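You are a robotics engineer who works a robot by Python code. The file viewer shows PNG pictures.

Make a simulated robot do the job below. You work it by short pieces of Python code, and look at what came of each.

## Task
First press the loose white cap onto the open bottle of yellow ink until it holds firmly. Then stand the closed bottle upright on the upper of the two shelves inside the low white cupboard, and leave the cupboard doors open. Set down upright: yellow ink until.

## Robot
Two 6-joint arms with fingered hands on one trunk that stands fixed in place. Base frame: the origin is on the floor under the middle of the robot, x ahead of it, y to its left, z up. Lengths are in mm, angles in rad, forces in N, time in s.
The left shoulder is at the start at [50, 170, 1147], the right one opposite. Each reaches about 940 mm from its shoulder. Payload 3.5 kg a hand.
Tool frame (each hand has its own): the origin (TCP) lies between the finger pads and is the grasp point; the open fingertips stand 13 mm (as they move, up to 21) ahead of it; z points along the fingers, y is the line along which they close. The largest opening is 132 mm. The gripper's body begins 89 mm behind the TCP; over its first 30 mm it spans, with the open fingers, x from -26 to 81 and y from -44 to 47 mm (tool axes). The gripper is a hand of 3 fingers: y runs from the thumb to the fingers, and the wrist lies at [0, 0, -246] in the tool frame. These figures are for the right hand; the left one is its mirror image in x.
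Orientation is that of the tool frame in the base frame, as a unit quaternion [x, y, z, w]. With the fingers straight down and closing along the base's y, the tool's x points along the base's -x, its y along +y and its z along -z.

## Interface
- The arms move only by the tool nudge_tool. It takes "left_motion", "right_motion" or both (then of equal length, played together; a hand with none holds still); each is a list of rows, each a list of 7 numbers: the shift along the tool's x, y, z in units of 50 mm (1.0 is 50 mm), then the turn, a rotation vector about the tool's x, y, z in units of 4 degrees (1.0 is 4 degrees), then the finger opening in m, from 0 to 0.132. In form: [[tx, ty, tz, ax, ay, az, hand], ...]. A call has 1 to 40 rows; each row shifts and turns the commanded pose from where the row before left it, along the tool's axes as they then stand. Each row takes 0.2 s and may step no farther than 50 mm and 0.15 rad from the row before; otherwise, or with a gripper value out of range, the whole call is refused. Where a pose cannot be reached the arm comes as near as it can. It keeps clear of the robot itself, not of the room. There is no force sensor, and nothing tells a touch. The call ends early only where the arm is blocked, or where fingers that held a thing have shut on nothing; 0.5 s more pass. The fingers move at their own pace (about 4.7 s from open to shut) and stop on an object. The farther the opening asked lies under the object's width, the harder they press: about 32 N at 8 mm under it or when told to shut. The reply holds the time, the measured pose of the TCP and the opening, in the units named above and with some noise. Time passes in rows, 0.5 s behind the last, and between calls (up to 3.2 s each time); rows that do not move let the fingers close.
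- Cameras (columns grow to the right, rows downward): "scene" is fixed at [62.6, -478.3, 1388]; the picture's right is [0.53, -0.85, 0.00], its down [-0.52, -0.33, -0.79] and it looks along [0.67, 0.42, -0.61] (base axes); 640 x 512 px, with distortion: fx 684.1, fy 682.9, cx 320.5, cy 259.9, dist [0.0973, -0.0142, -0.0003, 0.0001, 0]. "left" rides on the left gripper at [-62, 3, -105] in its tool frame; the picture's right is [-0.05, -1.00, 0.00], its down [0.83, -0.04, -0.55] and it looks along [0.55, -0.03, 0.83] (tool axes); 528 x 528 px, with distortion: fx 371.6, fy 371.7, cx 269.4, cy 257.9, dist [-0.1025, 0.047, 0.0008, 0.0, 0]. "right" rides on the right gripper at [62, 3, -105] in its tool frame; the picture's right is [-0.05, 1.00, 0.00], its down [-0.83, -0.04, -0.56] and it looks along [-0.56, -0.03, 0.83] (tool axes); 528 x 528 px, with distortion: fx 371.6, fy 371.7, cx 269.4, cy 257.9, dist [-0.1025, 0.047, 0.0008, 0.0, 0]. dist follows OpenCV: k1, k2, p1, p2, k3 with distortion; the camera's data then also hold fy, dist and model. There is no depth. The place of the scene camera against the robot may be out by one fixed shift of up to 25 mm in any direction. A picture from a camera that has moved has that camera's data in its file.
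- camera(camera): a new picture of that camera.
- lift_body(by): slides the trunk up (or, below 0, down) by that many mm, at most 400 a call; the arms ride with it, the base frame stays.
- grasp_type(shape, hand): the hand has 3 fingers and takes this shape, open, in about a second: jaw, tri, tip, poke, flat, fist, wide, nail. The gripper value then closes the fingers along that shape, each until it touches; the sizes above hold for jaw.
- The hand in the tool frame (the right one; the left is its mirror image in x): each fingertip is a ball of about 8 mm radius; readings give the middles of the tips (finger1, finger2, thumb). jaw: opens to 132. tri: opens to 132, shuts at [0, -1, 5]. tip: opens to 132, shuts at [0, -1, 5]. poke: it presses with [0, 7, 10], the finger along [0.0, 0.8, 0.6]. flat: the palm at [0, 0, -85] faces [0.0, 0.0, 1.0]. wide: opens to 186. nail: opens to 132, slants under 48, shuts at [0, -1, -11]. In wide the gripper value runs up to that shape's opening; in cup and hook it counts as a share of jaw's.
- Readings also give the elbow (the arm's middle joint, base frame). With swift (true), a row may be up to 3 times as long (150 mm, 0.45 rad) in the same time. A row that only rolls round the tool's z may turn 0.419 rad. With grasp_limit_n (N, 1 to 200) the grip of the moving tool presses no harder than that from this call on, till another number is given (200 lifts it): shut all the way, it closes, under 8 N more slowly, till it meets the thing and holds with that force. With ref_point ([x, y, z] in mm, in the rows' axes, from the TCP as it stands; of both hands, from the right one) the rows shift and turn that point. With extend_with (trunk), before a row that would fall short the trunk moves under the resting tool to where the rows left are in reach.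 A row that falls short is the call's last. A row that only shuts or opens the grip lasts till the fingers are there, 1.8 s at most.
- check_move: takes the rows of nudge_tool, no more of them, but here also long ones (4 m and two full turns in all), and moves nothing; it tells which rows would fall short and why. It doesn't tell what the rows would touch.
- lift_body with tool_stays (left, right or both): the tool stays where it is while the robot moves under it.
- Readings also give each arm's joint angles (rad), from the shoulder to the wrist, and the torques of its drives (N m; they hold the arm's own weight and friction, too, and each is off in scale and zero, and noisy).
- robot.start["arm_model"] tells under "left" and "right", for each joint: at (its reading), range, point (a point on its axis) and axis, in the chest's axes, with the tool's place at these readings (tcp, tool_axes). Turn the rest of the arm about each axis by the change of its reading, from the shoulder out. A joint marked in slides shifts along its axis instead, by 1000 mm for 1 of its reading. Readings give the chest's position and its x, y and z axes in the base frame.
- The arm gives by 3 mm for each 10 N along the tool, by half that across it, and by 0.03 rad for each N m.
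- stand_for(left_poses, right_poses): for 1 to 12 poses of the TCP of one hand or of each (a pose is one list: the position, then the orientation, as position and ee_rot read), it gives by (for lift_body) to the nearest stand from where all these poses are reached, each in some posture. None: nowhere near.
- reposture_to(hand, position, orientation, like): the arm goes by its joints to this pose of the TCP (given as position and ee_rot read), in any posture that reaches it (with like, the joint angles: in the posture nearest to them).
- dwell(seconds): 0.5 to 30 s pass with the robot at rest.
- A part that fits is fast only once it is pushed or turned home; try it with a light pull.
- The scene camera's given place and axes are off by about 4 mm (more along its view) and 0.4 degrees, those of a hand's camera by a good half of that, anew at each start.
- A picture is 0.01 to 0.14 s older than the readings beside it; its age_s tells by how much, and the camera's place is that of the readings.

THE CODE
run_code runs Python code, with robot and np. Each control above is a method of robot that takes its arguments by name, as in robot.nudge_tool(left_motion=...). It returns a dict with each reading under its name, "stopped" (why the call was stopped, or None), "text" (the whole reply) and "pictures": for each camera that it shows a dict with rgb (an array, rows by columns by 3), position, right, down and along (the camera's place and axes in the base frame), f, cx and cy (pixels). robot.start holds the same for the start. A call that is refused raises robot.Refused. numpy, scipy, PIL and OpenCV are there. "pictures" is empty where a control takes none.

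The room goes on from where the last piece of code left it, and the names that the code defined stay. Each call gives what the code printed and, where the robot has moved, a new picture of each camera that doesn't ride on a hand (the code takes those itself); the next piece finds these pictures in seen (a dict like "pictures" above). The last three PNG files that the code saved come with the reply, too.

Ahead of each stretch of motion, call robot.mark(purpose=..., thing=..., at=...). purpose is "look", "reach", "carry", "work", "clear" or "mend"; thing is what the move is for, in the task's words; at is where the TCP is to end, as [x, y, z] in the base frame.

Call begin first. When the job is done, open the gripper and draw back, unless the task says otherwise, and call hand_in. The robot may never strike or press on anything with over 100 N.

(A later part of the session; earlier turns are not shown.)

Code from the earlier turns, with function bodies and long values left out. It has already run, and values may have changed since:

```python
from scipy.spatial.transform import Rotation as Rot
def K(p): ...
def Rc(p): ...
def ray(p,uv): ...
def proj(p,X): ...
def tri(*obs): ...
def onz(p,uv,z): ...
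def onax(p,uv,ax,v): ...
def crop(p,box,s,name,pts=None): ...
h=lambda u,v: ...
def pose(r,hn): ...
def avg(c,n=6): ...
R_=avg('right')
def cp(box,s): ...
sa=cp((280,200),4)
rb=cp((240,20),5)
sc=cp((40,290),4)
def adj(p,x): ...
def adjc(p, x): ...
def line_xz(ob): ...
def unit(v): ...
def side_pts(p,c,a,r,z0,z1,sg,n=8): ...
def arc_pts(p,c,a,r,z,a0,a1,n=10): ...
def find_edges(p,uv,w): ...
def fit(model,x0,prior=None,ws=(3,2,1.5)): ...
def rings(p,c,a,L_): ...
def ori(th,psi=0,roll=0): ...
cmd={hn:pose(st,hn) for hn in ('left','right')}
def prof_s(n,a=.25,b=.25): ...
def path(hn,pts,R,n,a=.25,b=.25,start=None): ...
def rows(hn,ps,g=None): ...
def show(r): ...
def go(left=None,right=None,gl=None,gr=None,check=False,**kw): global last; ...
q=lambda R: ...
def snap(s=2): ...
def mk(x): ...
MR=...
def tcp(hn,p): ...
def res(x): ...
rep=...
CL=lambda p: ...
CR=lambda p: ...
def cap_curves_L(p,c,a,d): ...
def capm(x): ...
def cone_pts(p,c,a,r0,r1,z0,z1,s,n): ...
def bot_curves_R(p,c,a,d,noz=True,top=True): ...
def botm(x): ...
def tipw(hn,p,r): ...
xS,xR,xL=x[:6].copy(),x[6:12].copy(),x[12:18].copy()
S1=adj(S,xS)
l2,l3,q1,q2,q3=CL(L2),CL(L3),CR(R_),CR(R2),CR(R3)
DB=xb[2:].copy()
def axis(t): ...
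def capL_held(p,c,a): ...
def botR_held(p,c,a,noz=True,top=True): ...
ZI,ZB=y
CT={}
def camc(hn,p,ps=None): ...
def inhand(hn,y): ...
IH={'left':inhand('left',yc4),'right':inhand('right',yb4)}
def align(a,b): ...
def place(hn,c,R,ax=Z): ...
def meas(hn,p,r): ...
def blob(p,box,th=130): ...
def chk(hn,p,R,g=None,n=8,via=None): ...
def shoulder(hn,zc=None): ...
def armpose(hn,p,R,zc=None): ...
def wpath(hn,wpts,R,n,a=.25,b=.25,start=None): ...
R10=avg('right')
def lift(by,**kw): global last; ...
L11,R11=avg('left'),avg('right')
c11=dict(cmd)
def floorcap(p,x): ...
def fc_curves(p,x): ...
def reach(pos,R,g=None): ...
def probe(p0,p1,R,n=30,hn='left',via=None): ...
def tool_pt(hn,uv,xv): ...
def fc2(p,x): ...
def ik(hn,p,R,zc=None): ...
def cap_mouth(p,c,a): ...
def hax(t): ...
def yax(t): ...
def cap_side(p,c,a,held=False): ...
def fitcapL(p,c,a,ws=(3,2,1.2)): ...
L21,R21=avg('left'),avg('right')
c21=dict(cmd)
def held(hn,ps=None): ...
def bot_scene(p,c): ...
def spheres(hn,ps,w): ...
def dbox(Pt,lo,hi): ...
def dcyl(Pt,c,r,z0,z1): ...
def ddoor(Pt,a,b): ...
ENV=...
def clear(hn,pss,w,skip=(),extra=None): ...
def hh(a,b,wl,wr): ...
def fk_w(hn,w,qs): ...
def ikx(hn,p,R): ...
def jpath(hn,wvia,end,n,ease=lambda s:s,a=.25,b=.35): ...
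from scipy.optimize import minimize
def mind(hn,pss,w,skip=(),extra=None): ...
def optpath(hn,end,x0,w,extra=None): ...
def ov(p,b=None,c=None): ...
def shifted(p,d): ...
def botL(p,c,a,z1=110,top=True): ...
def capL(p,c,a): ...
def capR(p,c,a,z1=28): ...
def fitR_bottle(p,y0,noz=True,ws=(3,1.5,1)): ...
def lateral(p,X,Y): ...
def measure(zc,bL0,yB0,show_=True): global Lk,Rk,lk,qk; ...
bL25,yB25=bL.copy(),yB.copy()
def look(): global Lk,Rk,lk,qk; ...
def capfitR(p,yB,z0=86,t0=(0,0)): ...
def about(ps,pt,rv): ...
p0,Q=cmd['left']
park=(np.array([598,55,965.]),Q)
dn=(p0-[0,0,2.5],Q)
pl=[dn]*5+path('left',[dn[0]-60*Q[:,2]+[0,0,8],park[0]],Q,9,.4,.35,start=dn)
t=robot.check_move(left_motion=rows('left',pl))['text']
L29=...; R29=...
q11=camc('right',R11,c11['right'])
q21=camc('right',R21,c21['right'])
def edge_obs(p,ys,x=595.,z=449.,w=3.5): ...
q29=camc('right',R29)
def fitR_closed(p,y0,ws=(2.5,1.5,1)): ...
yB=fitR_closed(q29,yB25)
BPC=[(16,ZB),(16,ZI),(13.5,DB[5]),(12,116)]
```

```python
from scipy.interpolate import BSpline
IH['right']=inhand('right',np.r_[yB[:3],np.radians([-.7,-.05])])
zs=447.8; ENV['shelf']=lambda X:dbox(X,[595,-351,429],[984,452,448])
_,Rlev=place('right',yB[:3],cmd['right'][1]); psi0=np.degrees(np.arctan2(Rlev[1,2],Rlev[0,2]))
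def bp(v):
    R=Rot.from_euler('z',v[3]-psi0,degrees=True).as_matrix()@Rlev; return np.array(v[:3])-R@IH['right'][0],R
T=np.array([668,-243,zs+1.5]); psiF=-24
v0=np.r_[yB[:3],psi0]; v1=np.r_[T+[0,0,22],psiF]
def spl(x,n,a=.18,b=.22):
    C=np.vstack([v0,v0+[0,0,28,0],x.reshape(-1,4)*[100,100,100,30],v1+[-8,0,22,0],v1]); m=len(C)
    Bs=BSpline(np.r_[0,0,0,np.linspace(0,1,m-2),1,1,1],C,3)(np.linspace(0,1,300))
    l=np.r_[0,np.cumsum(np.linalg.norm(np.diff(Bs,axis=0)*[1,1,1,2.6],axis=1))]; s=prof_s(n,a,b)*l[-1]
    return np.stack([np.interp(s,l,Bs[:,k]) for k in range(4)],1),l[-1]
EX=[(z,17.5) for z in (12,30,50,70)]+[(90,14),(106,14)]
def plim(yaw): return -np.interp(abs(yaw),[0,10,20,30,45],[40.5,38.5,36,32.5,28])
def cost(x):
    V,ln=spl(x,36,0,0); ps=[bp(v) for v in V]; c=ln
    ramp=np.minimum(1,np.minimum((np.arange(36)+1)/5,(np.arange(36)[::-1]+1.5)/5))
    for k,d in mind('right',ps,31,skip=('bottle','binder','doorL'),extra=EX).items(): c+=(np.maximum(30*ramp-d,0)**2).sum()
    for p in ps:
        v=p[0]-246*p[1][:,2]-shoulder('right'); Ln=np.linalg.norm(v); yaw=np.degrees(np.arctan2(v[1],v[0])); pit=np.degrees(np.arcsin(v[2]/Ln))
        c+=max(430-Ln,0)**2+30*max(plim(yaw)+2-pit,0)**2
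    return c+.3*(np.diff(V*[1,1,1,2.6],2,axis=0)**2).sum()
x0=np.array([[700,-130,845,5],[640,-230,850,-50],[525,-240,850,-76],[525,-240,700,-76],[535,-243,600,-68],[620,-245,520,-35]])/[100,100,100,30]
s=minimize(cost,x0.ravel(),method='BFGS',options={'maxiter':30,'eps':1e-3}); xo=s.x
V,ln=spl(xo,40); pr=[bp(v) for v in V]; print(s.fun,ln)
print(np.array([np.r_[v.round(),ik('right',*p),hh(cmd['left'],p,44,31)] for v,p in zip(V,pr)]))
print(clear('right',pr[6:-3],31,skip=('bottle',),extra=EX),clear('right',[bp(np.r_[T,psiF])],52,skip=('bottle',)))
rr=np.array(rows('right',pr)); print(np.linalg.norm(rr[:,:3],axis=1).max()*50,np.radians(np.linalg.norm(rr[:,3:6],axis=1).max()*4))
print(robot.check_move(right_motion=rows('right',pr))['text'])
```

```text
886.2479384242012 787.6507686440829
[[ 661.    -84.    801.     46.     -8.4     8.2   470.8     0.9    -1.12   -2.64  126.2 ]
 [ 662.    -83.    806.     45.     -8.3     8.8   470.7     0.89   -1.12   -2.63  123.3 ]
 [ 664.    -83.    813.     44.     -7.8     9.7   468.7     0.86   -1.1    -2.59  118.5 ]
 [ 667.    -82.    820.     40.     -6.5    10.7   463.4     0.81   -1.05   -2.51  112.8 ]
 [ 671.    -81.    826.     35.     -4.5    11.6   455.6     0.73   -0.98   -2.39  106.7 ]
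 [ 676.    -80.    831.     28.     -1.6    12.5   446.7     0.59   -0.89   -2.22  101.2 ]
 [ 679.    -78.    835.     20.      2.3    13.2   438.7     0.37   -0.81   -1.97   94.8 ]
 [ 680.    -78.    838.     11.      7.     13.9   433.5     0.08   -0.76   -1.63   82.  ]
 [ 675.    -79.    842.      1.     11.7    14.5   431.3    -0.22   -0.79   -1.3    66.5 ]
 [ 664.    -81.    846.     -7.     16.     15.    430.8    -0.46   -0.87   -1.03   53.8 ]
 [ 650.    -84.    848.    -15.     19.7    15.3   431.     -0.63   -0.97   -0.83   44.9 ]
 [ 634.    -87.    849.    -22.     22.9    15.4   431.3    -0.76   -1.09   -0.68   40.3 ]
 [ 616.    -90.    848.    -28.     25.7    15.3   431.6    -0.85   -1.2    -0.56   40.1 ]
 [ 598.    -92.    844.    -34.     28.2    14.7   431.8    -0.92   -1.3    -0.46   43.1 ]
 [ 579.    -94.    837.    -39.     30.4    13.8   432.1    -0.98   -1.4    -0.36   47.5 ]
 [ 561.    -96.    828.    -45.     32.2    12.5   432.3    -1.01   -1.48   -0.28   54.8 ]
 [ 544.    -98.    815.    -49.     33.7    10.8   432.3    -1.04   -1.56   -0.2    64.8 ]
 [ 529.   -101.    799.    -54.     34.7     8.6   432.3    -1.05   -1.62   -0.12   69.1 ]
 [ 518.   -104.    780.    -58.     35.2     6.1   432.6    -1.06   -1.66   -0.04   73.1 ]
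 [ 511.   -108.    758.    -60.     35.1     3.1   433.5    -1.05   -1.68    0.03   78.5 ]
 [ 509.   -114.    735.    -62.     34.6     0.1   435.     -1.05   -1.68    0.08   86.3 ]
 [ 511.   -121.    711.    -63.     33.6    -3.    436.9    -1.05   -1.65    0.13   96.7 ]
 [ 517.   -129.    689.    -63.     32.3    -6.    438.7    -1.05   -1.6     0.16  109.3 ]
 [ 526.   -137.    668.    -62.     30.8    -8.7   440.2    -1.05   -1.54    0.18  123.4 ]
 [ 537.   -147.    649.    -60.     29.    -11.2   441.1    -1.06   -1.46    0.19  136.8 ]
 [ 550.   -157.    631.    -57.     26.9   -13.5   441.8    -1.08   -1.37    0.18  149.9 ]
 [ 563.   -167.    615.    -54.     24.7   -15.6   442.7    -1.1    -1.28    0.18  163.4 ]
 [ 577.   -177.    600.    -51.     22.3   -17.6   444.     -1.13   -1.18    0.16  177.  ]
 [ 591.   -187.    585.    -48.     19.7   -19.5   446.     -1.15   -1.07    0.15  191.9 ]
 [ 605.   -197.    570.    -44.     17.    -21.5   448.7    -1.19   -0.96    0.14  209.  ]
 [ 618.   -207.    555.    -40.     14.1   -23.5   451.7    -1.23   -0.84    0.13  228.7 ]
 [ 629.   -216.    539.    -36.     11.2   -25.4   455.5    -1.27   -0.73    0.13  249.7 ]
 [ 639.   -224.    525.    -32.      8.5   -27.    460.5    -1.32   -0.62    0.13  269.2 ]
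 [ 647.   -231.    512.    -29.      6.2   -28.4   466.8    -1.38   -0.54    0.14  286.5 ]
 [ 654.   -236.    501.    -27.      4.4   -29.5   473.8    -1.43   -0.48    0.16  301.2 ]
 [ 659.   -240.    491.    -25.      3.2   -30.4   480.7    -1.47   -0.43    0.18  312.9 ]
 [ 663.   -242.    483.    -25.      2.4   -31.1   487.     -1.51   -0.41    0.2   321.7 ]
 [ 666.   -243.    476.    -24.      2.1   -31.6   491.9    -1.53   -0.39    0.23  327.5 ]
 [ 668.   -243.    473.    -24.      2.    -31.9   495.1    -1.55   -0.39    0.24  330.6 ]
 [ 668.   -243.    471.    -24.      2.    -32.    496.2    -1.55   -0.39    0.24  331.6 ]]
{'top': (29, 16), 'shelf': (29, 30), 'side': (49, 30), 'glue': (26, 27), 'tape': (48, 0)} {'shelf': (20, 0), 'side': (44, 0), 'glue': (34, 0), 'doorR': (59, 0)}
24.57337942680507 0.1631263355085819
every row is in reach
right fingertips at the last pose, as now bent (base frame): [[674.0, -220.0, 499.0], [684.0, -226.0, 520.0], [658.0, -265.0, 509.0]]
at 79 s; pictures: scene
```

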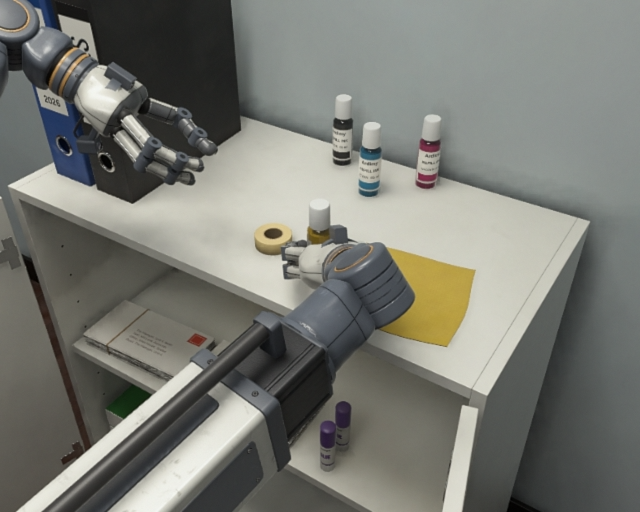

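```python
cost0=cost
def cost2(x):
    V,ln=spl(x,36,0,0); ps=[bp(v) for v in V]
    d=mind('right',ps,31,skip=[k for k in ENV if k!='glue'],extra=EX)['glue']
    return cost0(x)+(np.maximum(42-d,0)**2).sum()+sum(10*max(np.degrees(np.arctan2(*(p[0]-246*p[1][:,2]-shoulder('right'))[1::-1]))-27,0)**2 for p in ps)
s=minimize(cost2,xo,method='BFGS',options={'maxiter':25,'eps':1e-3}); xo2=s.x
Vd,ln=spl(xo2,400,0,0); Vd=np.vstack([v0,Vd]); l=np.r_[0,np.cumsum(np.linalg.norm(np.diff(Vd,axis=0)*[1,1,1,3.6],axis=1))]
V=np.stack([np.interp(prof_s(40,.15,.22)*l[-1],l,Vd[:,k]) for k in range(4)],1); pr=[bp(v) for v in V]
print(np.array([np.r_[v.round(),ik('right',*p),hh(cmd['left'],p,44,31)] for v,p in zip(V,pr)])[::2])
cl=clear('right',pr[5:-3],31,skip=('bottle',),extra=EX); print(cl)
rr=np.array(rows('right',pr)); mr=np.radians(np.linalg.norm(rr[:,3:6],axis=1).max()*4); print(np.linalg.norm(rr[:,:3],axis=1).max()*50,mr)
t=robot.check_move(right_motion=rows('right',pr))['text']; print(t)
if t.startswith('every') and mr<.149 and min(v[0] for v in cl.values())>=22 and min(hh(cmd['left'],p,44,31) for p in pr)>35:
    robot.mark(purpose='carry',thing='closed bottle of yellow ink to the upper shelf',at=bp(np.r_[T,psiF])[0].round().tolist())
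    r30=go(right=pr)
    R30=avg('right'); S30=avg('scene'); rep(L29,R30); q30=camc('right',R30)
    pts=[[x_,-333.2,zs] for x_ in range(700,970,30)]+[[966,y_,zs] for y_ in range(-333,-100,30)]
    crop(q30,(0,0,528,528),2,'right.png',np.vstack([proj(q30,pts),rings(q30,*held('right'),BPC)]))
```

```text
[[ 661.    -84.    802.     46.     -8.4     8.3   470.8     0.89   -1.12   -2.64  125.8 ]
 [ 664.    -85.    816.     42.     -7.5    10.1   466.      0.85   -1.09   -2.56  117.6 ]
 [ 671.    -88.    829.     32.     -4.4    12.1   450.1     0.69   -0.96   -2.34  108.6 ]
 [ 677.    -93.    838.     17.      1.6    13.8   433.8     0.33   -0.8    -1.92  102.3 ]
 [ 676.   -101.    844.      1.      8.7    14.8   429.4    -0.16   -0.79   -1.37   86.5 ]
 [ 662.   -111.    849.    -14.     15.2    15.4   432.7    -0.56   -0.93   -0.92   70.5 ]
 [ 636.   -124.    851.    -28.     20.3    15.5   437.1    -0.8    -1.13   -0.63   63.4 ]
 [ 604.   -138.    847.    -40.     23.8    14.8   439.8    -0.94   -1.33   -0.43   54.5 ]
 [ 570.   -152.    833.    -52.     26.     12.9   441.8    -1.02   -1.51   -0.27   47.9 ]
 [ 537.   -164.    808.    -63.     27.      9.5   442.4    -1.06   -1.65   -0.12   42.8 ]
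 [ 512.   -172.    766.    -71.     27.3     4.1   441.2    -1.06   -1.73    0.04   51.3 ]
 [ 503.   -176.    710.    -74.     27.2    -3.2   440.8    -1.04   -1.71    0.17   84.5 ]
 [ 516.   -183.    656.    -70.     25.8   -10.2   440.6    -1.04   -1.57    0.23  126.8 ]
 [ 542.   -199.    618.    -62.     22.4   -15.5   436.4    -1.09   -1.35    0.21  164.4 ]
 [ 572.   -218.    588.    -52.     17.3   -19.8   431.2    -1.15   -1.09    0.17  200.8 ]
 [ 600.   -236.    560.    -41.     11.    -23.9   431.     -1.24   -0.81    0.13  242.2 ]
 [ 626.   -248.    531.    -32.      5.1   -27.3   443.     -1.34   -0.56    0.11  281.8 ]
 [ 648.   -248.    506.    -26.      2.4   -29.5   464.7    -1.44   -0.43    0.14  307.2 ]
 [ 662.   -244.    485.    -24.      2.    -31.    484.4    -1.51   -0.4     0.2   322.2 ]
 [ 667.   -243.    473.    -24.      2.    -31.9   494.9    -1.55   -0.39    0.24  330.5 ]]
{'top': (30, 17), 'shelf': (31, 31), 'side': (44, 29), 'glue': (36, 31), 'tape': (59, 0), 'doorR': (46, 28)}
28.88815390098745 0.1386008372621183
every row is in reach
right fingertips at the last pose, as now bent (base frame): [[674.0, -221.0, 499.0], [684.0, -227.0, 520.0], [659.0, -266.0, 509.0]]
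t 87.9 stopped None chest [0.8, -1.2, 894.5]
left [598.9  54.5 965.3] err [ 0.9 -0.5  0.3] rot err [ 0.11 -0.28  0.36] w 43.2 
   tips [[-11.8, 29.9, 5.4], [11.8, 30.4, 6.5], [-0.1, -30.8, 4.3]] 
   q [0.173, 1.96, 0.0, 0.108, 1.007, -1.651, -2.667] tau [0.06, 11.99, 1.34, 10.8, 0.96, 0.43, 0.11]
right [ 665.  -242.4  512.2] err [-0.7  0.2  1.6] rot err [-0.17 -0.2  -0.18] w 28.8 
   tips [[11.7, 23.5, 5.7], [-12.2, 22.2, 4.8], [0.7, -24.0, 3.8]] 
   q [-0.035, 1.012, 0.0, 0.075, -1.567, -0.394, 0.258] tau [1.18, 13.48, 0.46, -11.88, 0.08, -0.26, -0.01]
left cam-derived [598.3  55.2 966.9] [0.3 0.2 1.9] [-0.03 -0.23  0.27]
right cam-derived [ 665.4 -243.1  510.6] [-0.4 -0.6  0. ] [-0.08 -0.2  -0.01]
at 88 s; pictures: scene, right.png
```

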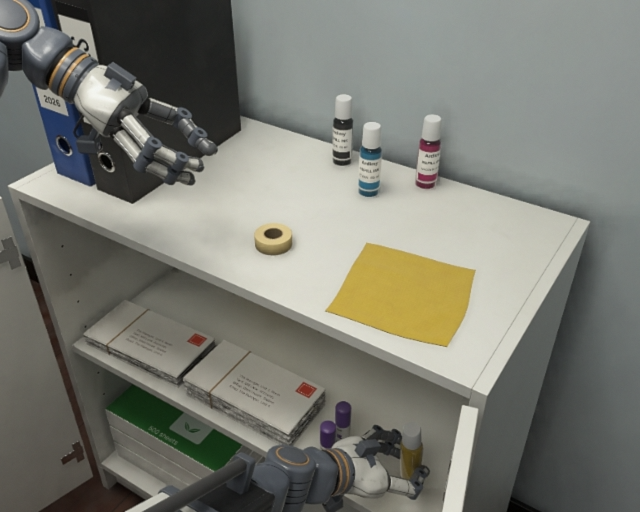

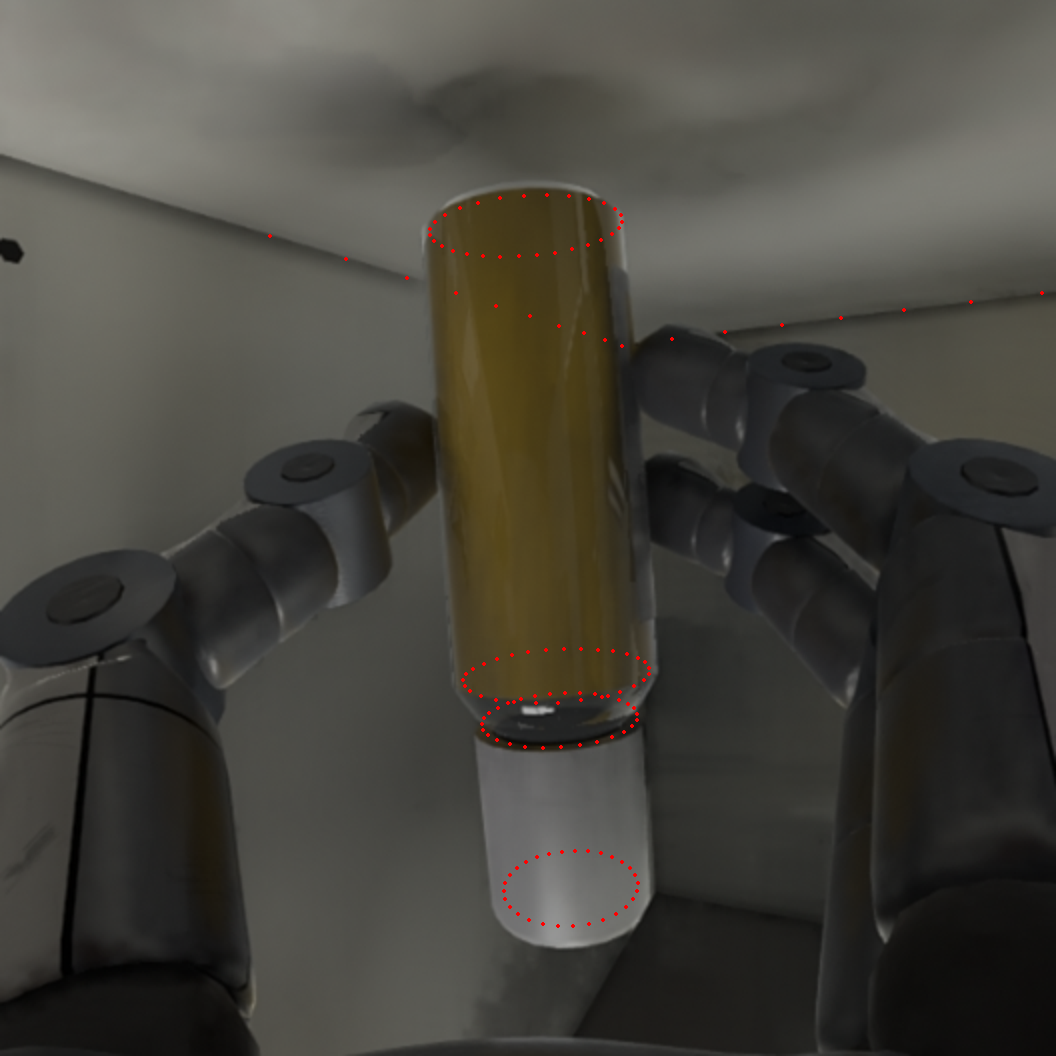

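```python
c,a=held('right'); hd=np.array([np.cos(np.radians(psiF)),np.sin(np.radians(psiF)),0])
def fitR2(p,y0,ws=(3,2,1.2)):
    def m(x):
        c,a=x[:3],axis(x[3:])
        return [(p,arc_pts(p,c,a,16,ZB,-50,50,14)),(p,arc_pts(p,c,a,16,ZI,-60,50,10)),(p,side_pts(p,c,a,13.5,88,111,1,10)),(p,side_pts(p,c,a,13.5,88,111,-1,10)),(p,arc_pts(p,c,a,13.5,DB[5]+.3,-60,60,10)),(p,arc_pts(p,c,a,12,116.2,-45,45,10))]
    y,sd=fit(m,y0,ws=ws); print('bottle(R)',y[:3].round(2),np.degrees(y[3:]).round(2),sd.round(3)); return y
y29=fitR2(q29,yB)
t0=np.radians(5.5); y30=fitR2(q30,np.r_[c+hd*40*t0-[0,0,1.2],-hd[:2]*t0])
crop(q30,(160,70,380,490),3,'a.png',rings(q30,y30[:3],axis(y30[3:]),BPC))
s30=adj(S30,xS); crop(s30,(350,400,460,512),9,'b.png',rings(s30,y30[:3],axis(y30[3:]),BPC))
```

```text
rms px 0.36 n 55
bottle(R) [661.53 -84.93 799.78] [-1.54  0.18] [0.189 0.198 0.033 0.002 0.003]
rms px 0.47 n 44
bottle(R) [ 671.42 -245.37  470.5 ] [-5.99  3.26] [0.216 0.215 0.041 0.003 0.002]
at 88 s; pictures: a.png, b.png
```

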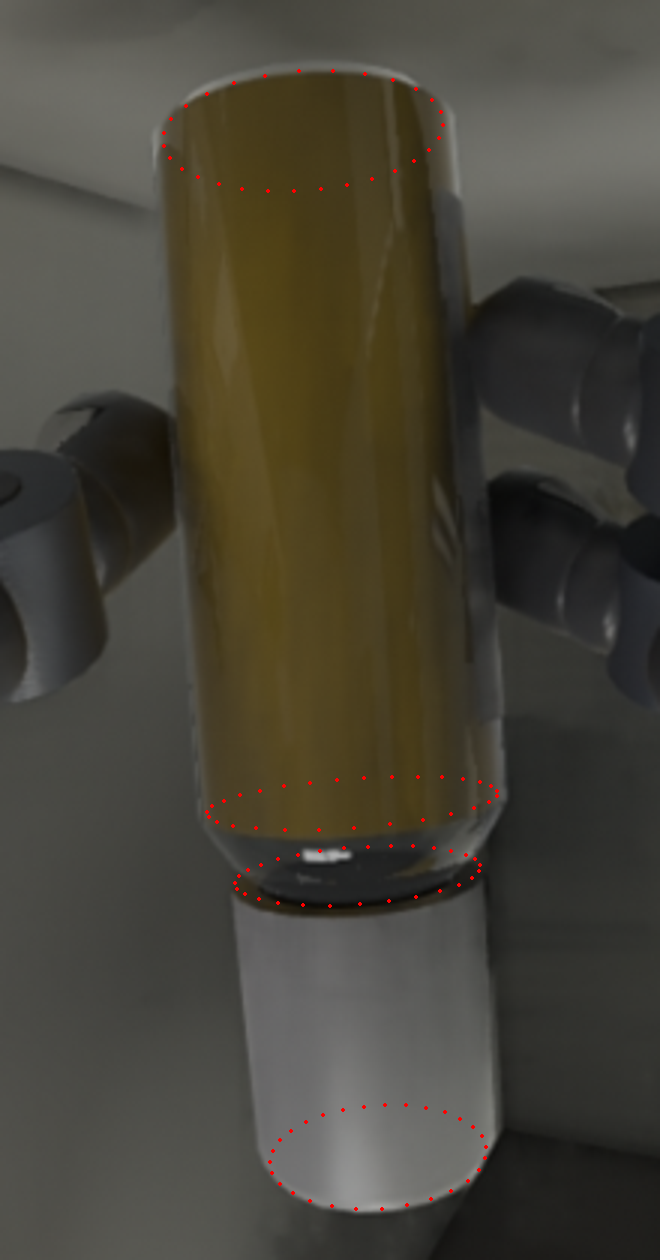

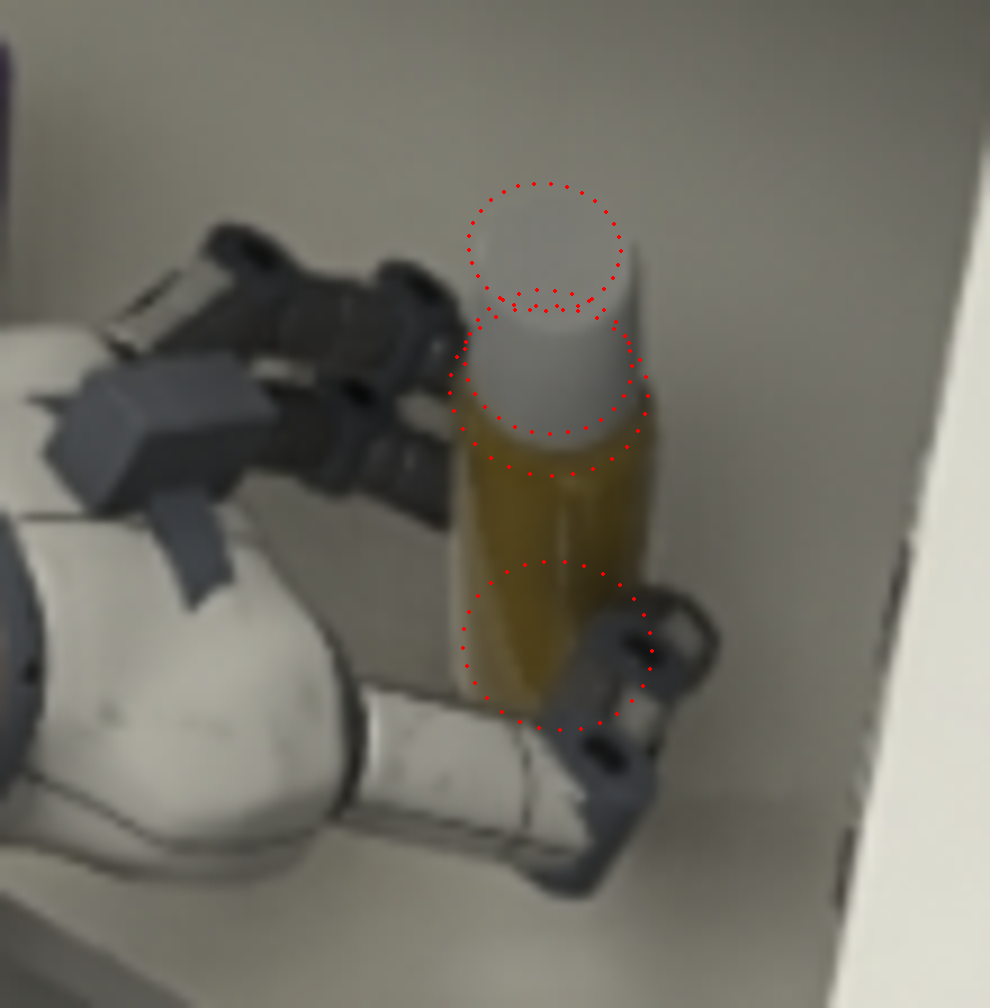

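```python
IH['right']=inhand('right',np.r_[y30[:3],y30[3:]*.93])
tf=place('right',[672,-245,447.9],cmd['right'][1])
p1=path('right',[tf[0]+[0,0,6]],tf[1],5,.35,.2); pr=p1+[(tf[0]+[0,0,dz],tf[1]) for dz in (3.2,1.2,0)]
t=robot.check_move(right_motion=rows('right',pr))['text']; print(t,ik('right',*tf))
if t.startswith('every'):
    robot.mark(purpose='carry',thing='closed bottle of yellow ink onto the upper shelf',at=tf[0].round().tolist())
    r31=go(right=pr); R31=avg('right'); q31=camc('right',R31); rep(L29,R31)
    c,a=held('right'); y31=fitR2(q31,np.r_[c+[0,0,.3],a[:2]])
    crop(q31,(0,0,528,528),2,'right.png',np.vstack([proj(q31,pts),rings(q31,y31[:3],axis(y31[3:]),BPC)]))
```

```text
every row is in reach
right fingertips at the last pose, as now bent (base frame): [[678.0, -222.0, 477.0], [689.0, -229.0, 497.0], [663.0, -267.0, 487.0]] [  0.7  -30.9  510.6   -1.21  -0.36  -0.09]
t 89.9 stopped None chest [0.7, -1.1, 894.6]
left [598.8  54.5 965.3] err [ 0.8 -0.5  0.3] rot err [ 0.11 -0.28  0.36] w 43.2 
   tips [[-11.8, 29.9, 5.4], [11.8, 30.4, 6.5], [-0.1, -30.8, 4.3]] 
   q [0.173, 1.96, 0.0, 0.108, 1.007, -1.651, -2.667] tau [0.01, 12.03, 1.33, 10.47, 0.96, 0.45, 0.1]
right [ 669.3 -244.5  489.1] err [-0.9 -0.2  0.7] rot err [0.01 0.01 0.04] w 28.9 
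   tips [[11.7, 23.5, 5.7], [-12.2, 22.2, 4.8], [0.7, -24.0, 3.8]] 
   q [-0.012, 1.033, 0.0, 0.087, -1.204, -0.365, -0.094] tau [0.66, 13.31, 0.37, -10.25, 0.14, -0.03, 0.17]
left cam-derived [598.3  55.2 966.9] [0.3 0.2 1.9] [-0.03 -0.23  0.27]
right cam-derived [ 671.4 -243.5  488. ] [ 1.2  0.9 -0.4] [ 0.08 -0.02  0.09]
rms px 0.33 n 58
bottle(R) [ 670.99 -244.43  448.78] [-0.26  0.08] [0.119 0.16  0.028 0.002 0.002]
at 90 s; pictures: scene, right.png
```

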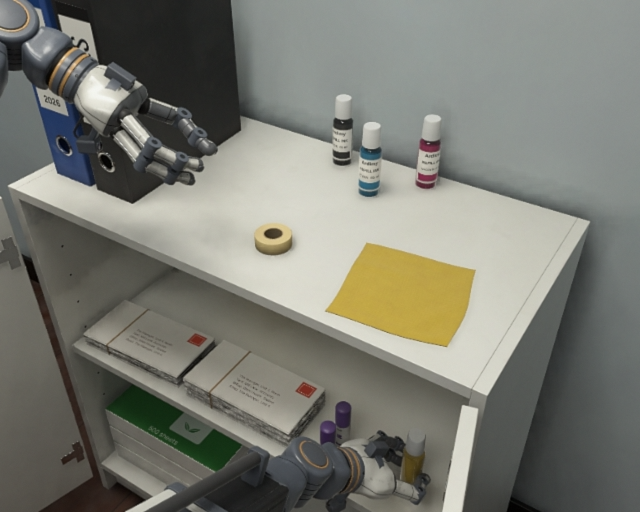

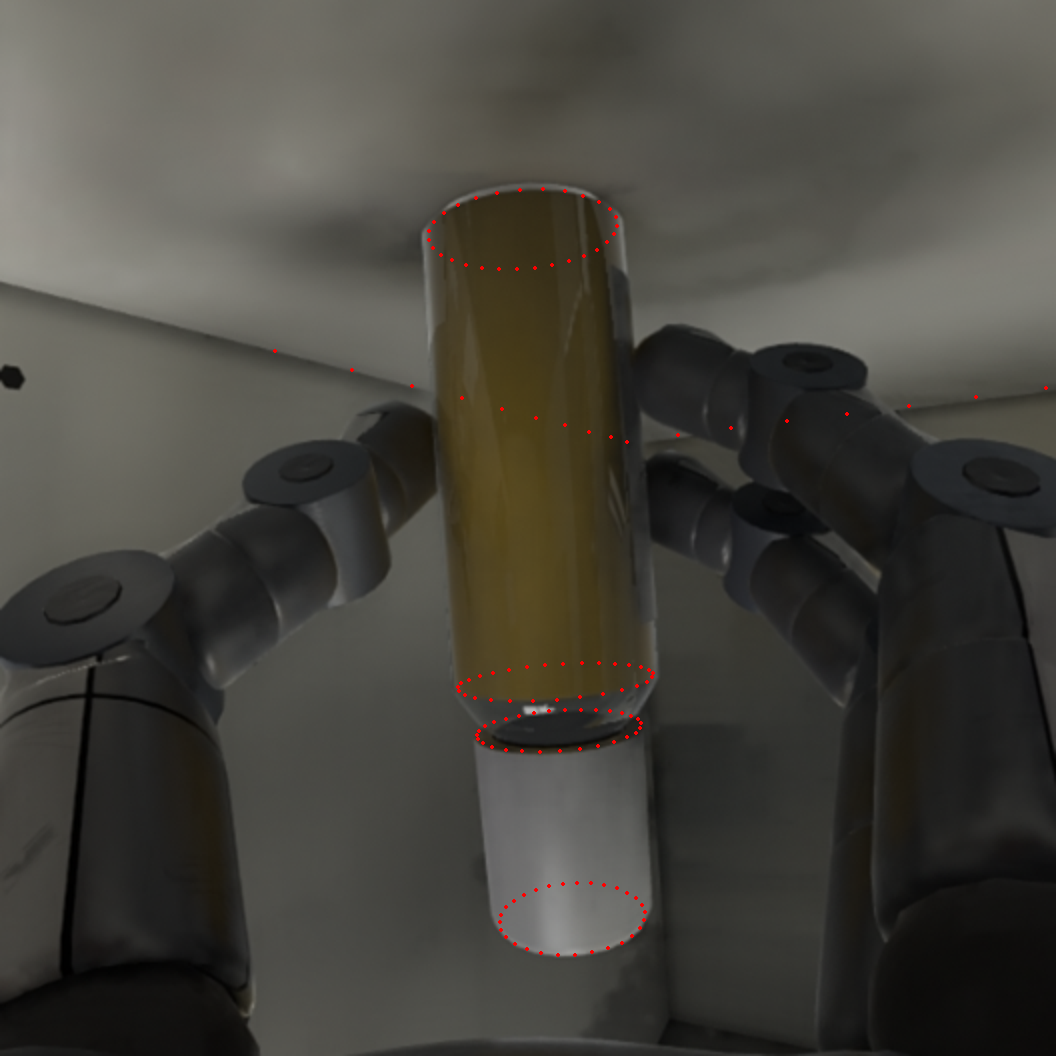

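```python
ENV['bottle']=lambda X:dcyl(X,[671,-244.5],17,448,566)
pr=wpath('right',[[462,-152,680],[460,-152,760]],ori(18,psiF),11,.35,.3)
print(np.array([np.r_[p.round(),ik('right',p,Q)] for p,Q in pr])); cl=clear('right',pr,58); print(cl)
t=robot.check_move(right_motion=rows('right',pr,.058))['text']; print(t)
if t.startswith('every') and min(v[0] for v in cl.values())>=8:
    robot.mark(purpose='clear',thing='closed bottle of yellow ink',at=pr[-1][0].round().tolist())
    r=go(right=[cmd['right']],gr=.058)
    R32=avg('right',3); q32=camc('right',R32); y32=fitR2(q32,y31); crop(q32,(0,0,528,528),1,'a.png')
    if r['right_width']>52 and np.linalg.norm(y32[:2]-y31[:2])<4:
        r33=go(right=pr); R33=avg('right'); S33=avg('scene')
        crop(R33,(0,0,528,528),2,'right.png'); crop(S33,(0,0,640,512),2,'scene2.png')
```

```text
[[ 668.   -243.    488.      0.8   -30.8   508.7    -1.18   -0.37   -0.12]
 [ 660.   -240.    488.      1.    -30.4   503.     -1.07   -0.38   -0.22]
 [ 648.   -234.    488.      1.3   -29.6   493.9    -0.91   -0.41   -0.37]
 [ 630.   -226.    489.      1.7   -28.4   482.     -0.72   -0.46   -0.55]
 [ 611.   -218.    492.      2.    -26.8   470.     -0.56   -0.54   -0.7 ]
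 [ 593.   -209.    497.      2.2   -25.1   459.3    -0.43   -0.63   -0.82]
 [ 574.   -201.    504.      2.4   -23.2   449.8    -0.33   -0.72   -0.9 ]
 [ 555.   -193.    512.      2.5   -21.2   441.5    -0.25   -0.83   -0.97]
 [ 541.   -188.    519.      2.5   -19.6   436.1    -0.2    -0.91   -1.01]
 [ 532.   -184.    524.      2.5   -18.6   433.1    -0.18   -0.96   -1.03]
 [ 529.   -183.    526.      2.5   -18.3   432.2    -0.17   -0.97   -1.03]]
{'shelf': (20, 1), 'side': (41, 0), 'glue': (19, 3), 'doorR': (57, 2), 'bottle': (12, 1)}
every row is in reach
right fingertips at the last pose, as now bent (base frame): [[530.0, -158.0, 517.0], [550.0, -168.0, 526.0], [521.0, -205.0, 523.0]]
t 91.3 stopped None chest [0.8, -1.2, 894.5]
left [598.9  54.5 965.3] err [ 0.9 -0.5  0.3] rot err [ 0.11 -0.28  0.36] w 43.2 
   tips [[-11.8, 29.9, 5.4], [11.8, 30.4, 6.5], [-0.1, -30.8, 4.3]] 
   q [0.173, 1.96, 0.0, 0.108, 1.007, -1.651, -2.667] tau [0.08, 12.16, 1.37, 10.71, 0.97, 0.43, 0.11]
right [ 669.3 -244.4  488.9] err [-0.9 -0.1  0.5] rot err [ 0.05 -0.    0.19] w 56.3 
   tips [[11.4, 35.7, 6.1], [-11.8, 36.6, 5.3], [-0.1, -37.9, 5.5]] 
   q [-0.012, 1.033, 0.0, 0.087, -1.203, -0.365, -0.096] tau [0.91, 13.61, 0.14, -10.0, 0.01, -0.03, 0.09]
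rms px 0.35 n 60
bottle(R) [ 671.02 -244.51  449.01] [-0.29  0.03] [0.116 0.145 0.027 0.002 0.002]
t 93.9 stopped None chest [0.7, -1.1, 894.5]
left [598.8  54.5 965.3] err [ 0.8 -0.5  0.3] rot err [ 0.11 -0.28  0.36] w 43.2 
   tips [[-11.8, 29.9, 5.4], [11.8, 30.4, 6.5], [-0.1, -30.8, 4.3]] 
   q [0.173, 1.96, 0.0, 0.108, 1.007, -1.651, -2.667] tau [0.05, 12.26, 1.3, 10.87, 0.95, 0.43, 0.11]
right [ 528.4 -184.3  526.8] err [-1.  -1.4  0.8] rot err [ 0.2   0.07 -0.05] w 56.2 
   tips [[11.5, 37.3, 5.7], [-11.8, 36.6, 5.3], [-0.1, -37.9, 5.5]] 
   q [-0.04, 1.255, 0.0, 0.01, -0.164, -0.976, -1.038] tau [1.45, 12.46, 0.36, -5.83, 0.33, 0.08, 0.05]
at 94 s; pictures: scene, a.png, right.png, scene2.png
```

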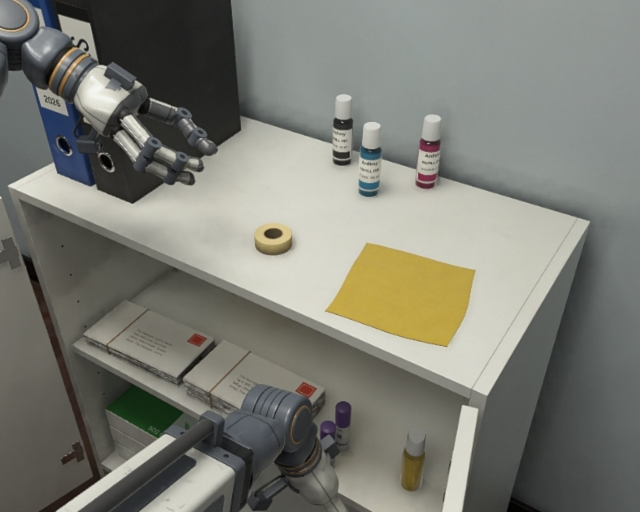

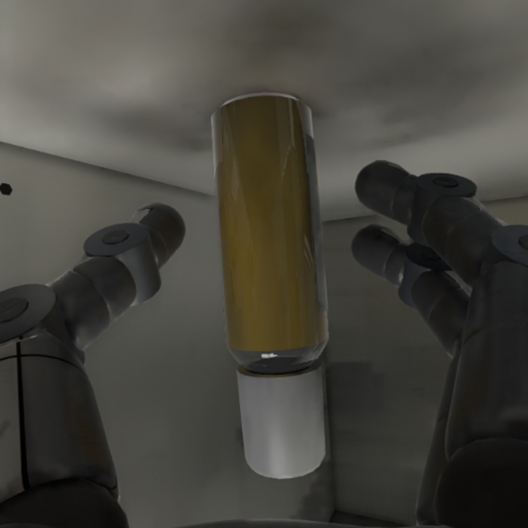

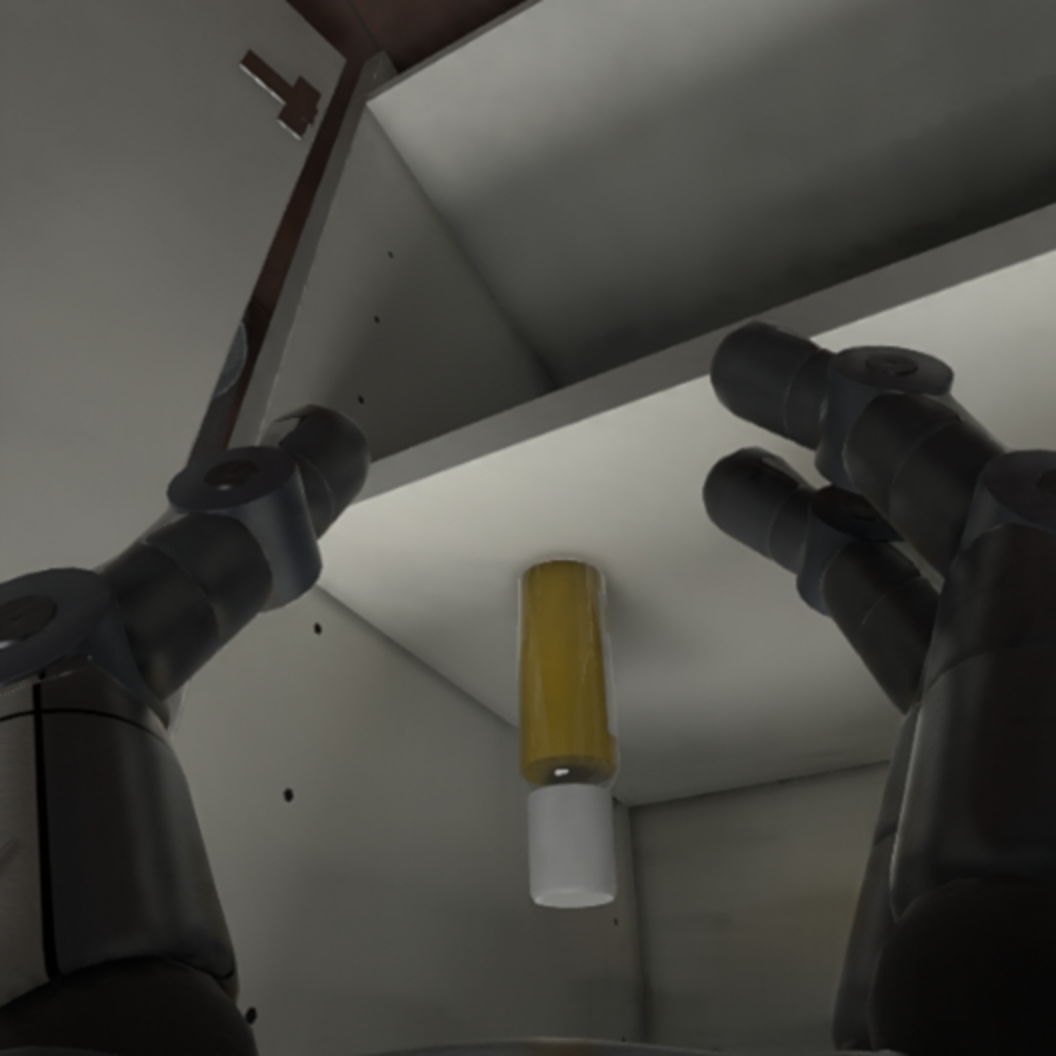

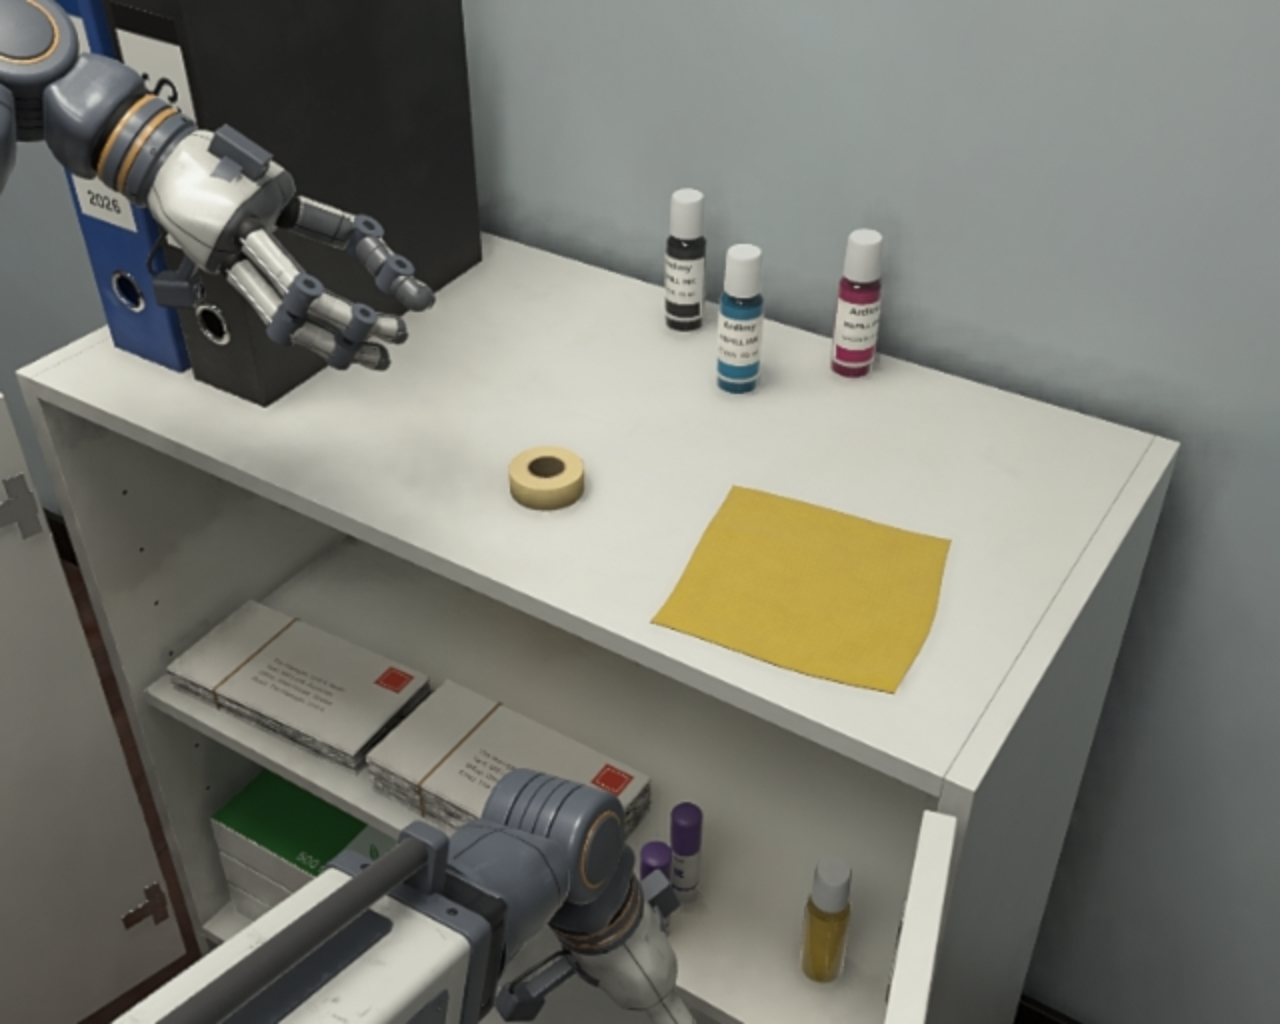

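Request:
hand_in()

```text
Handed in.
```

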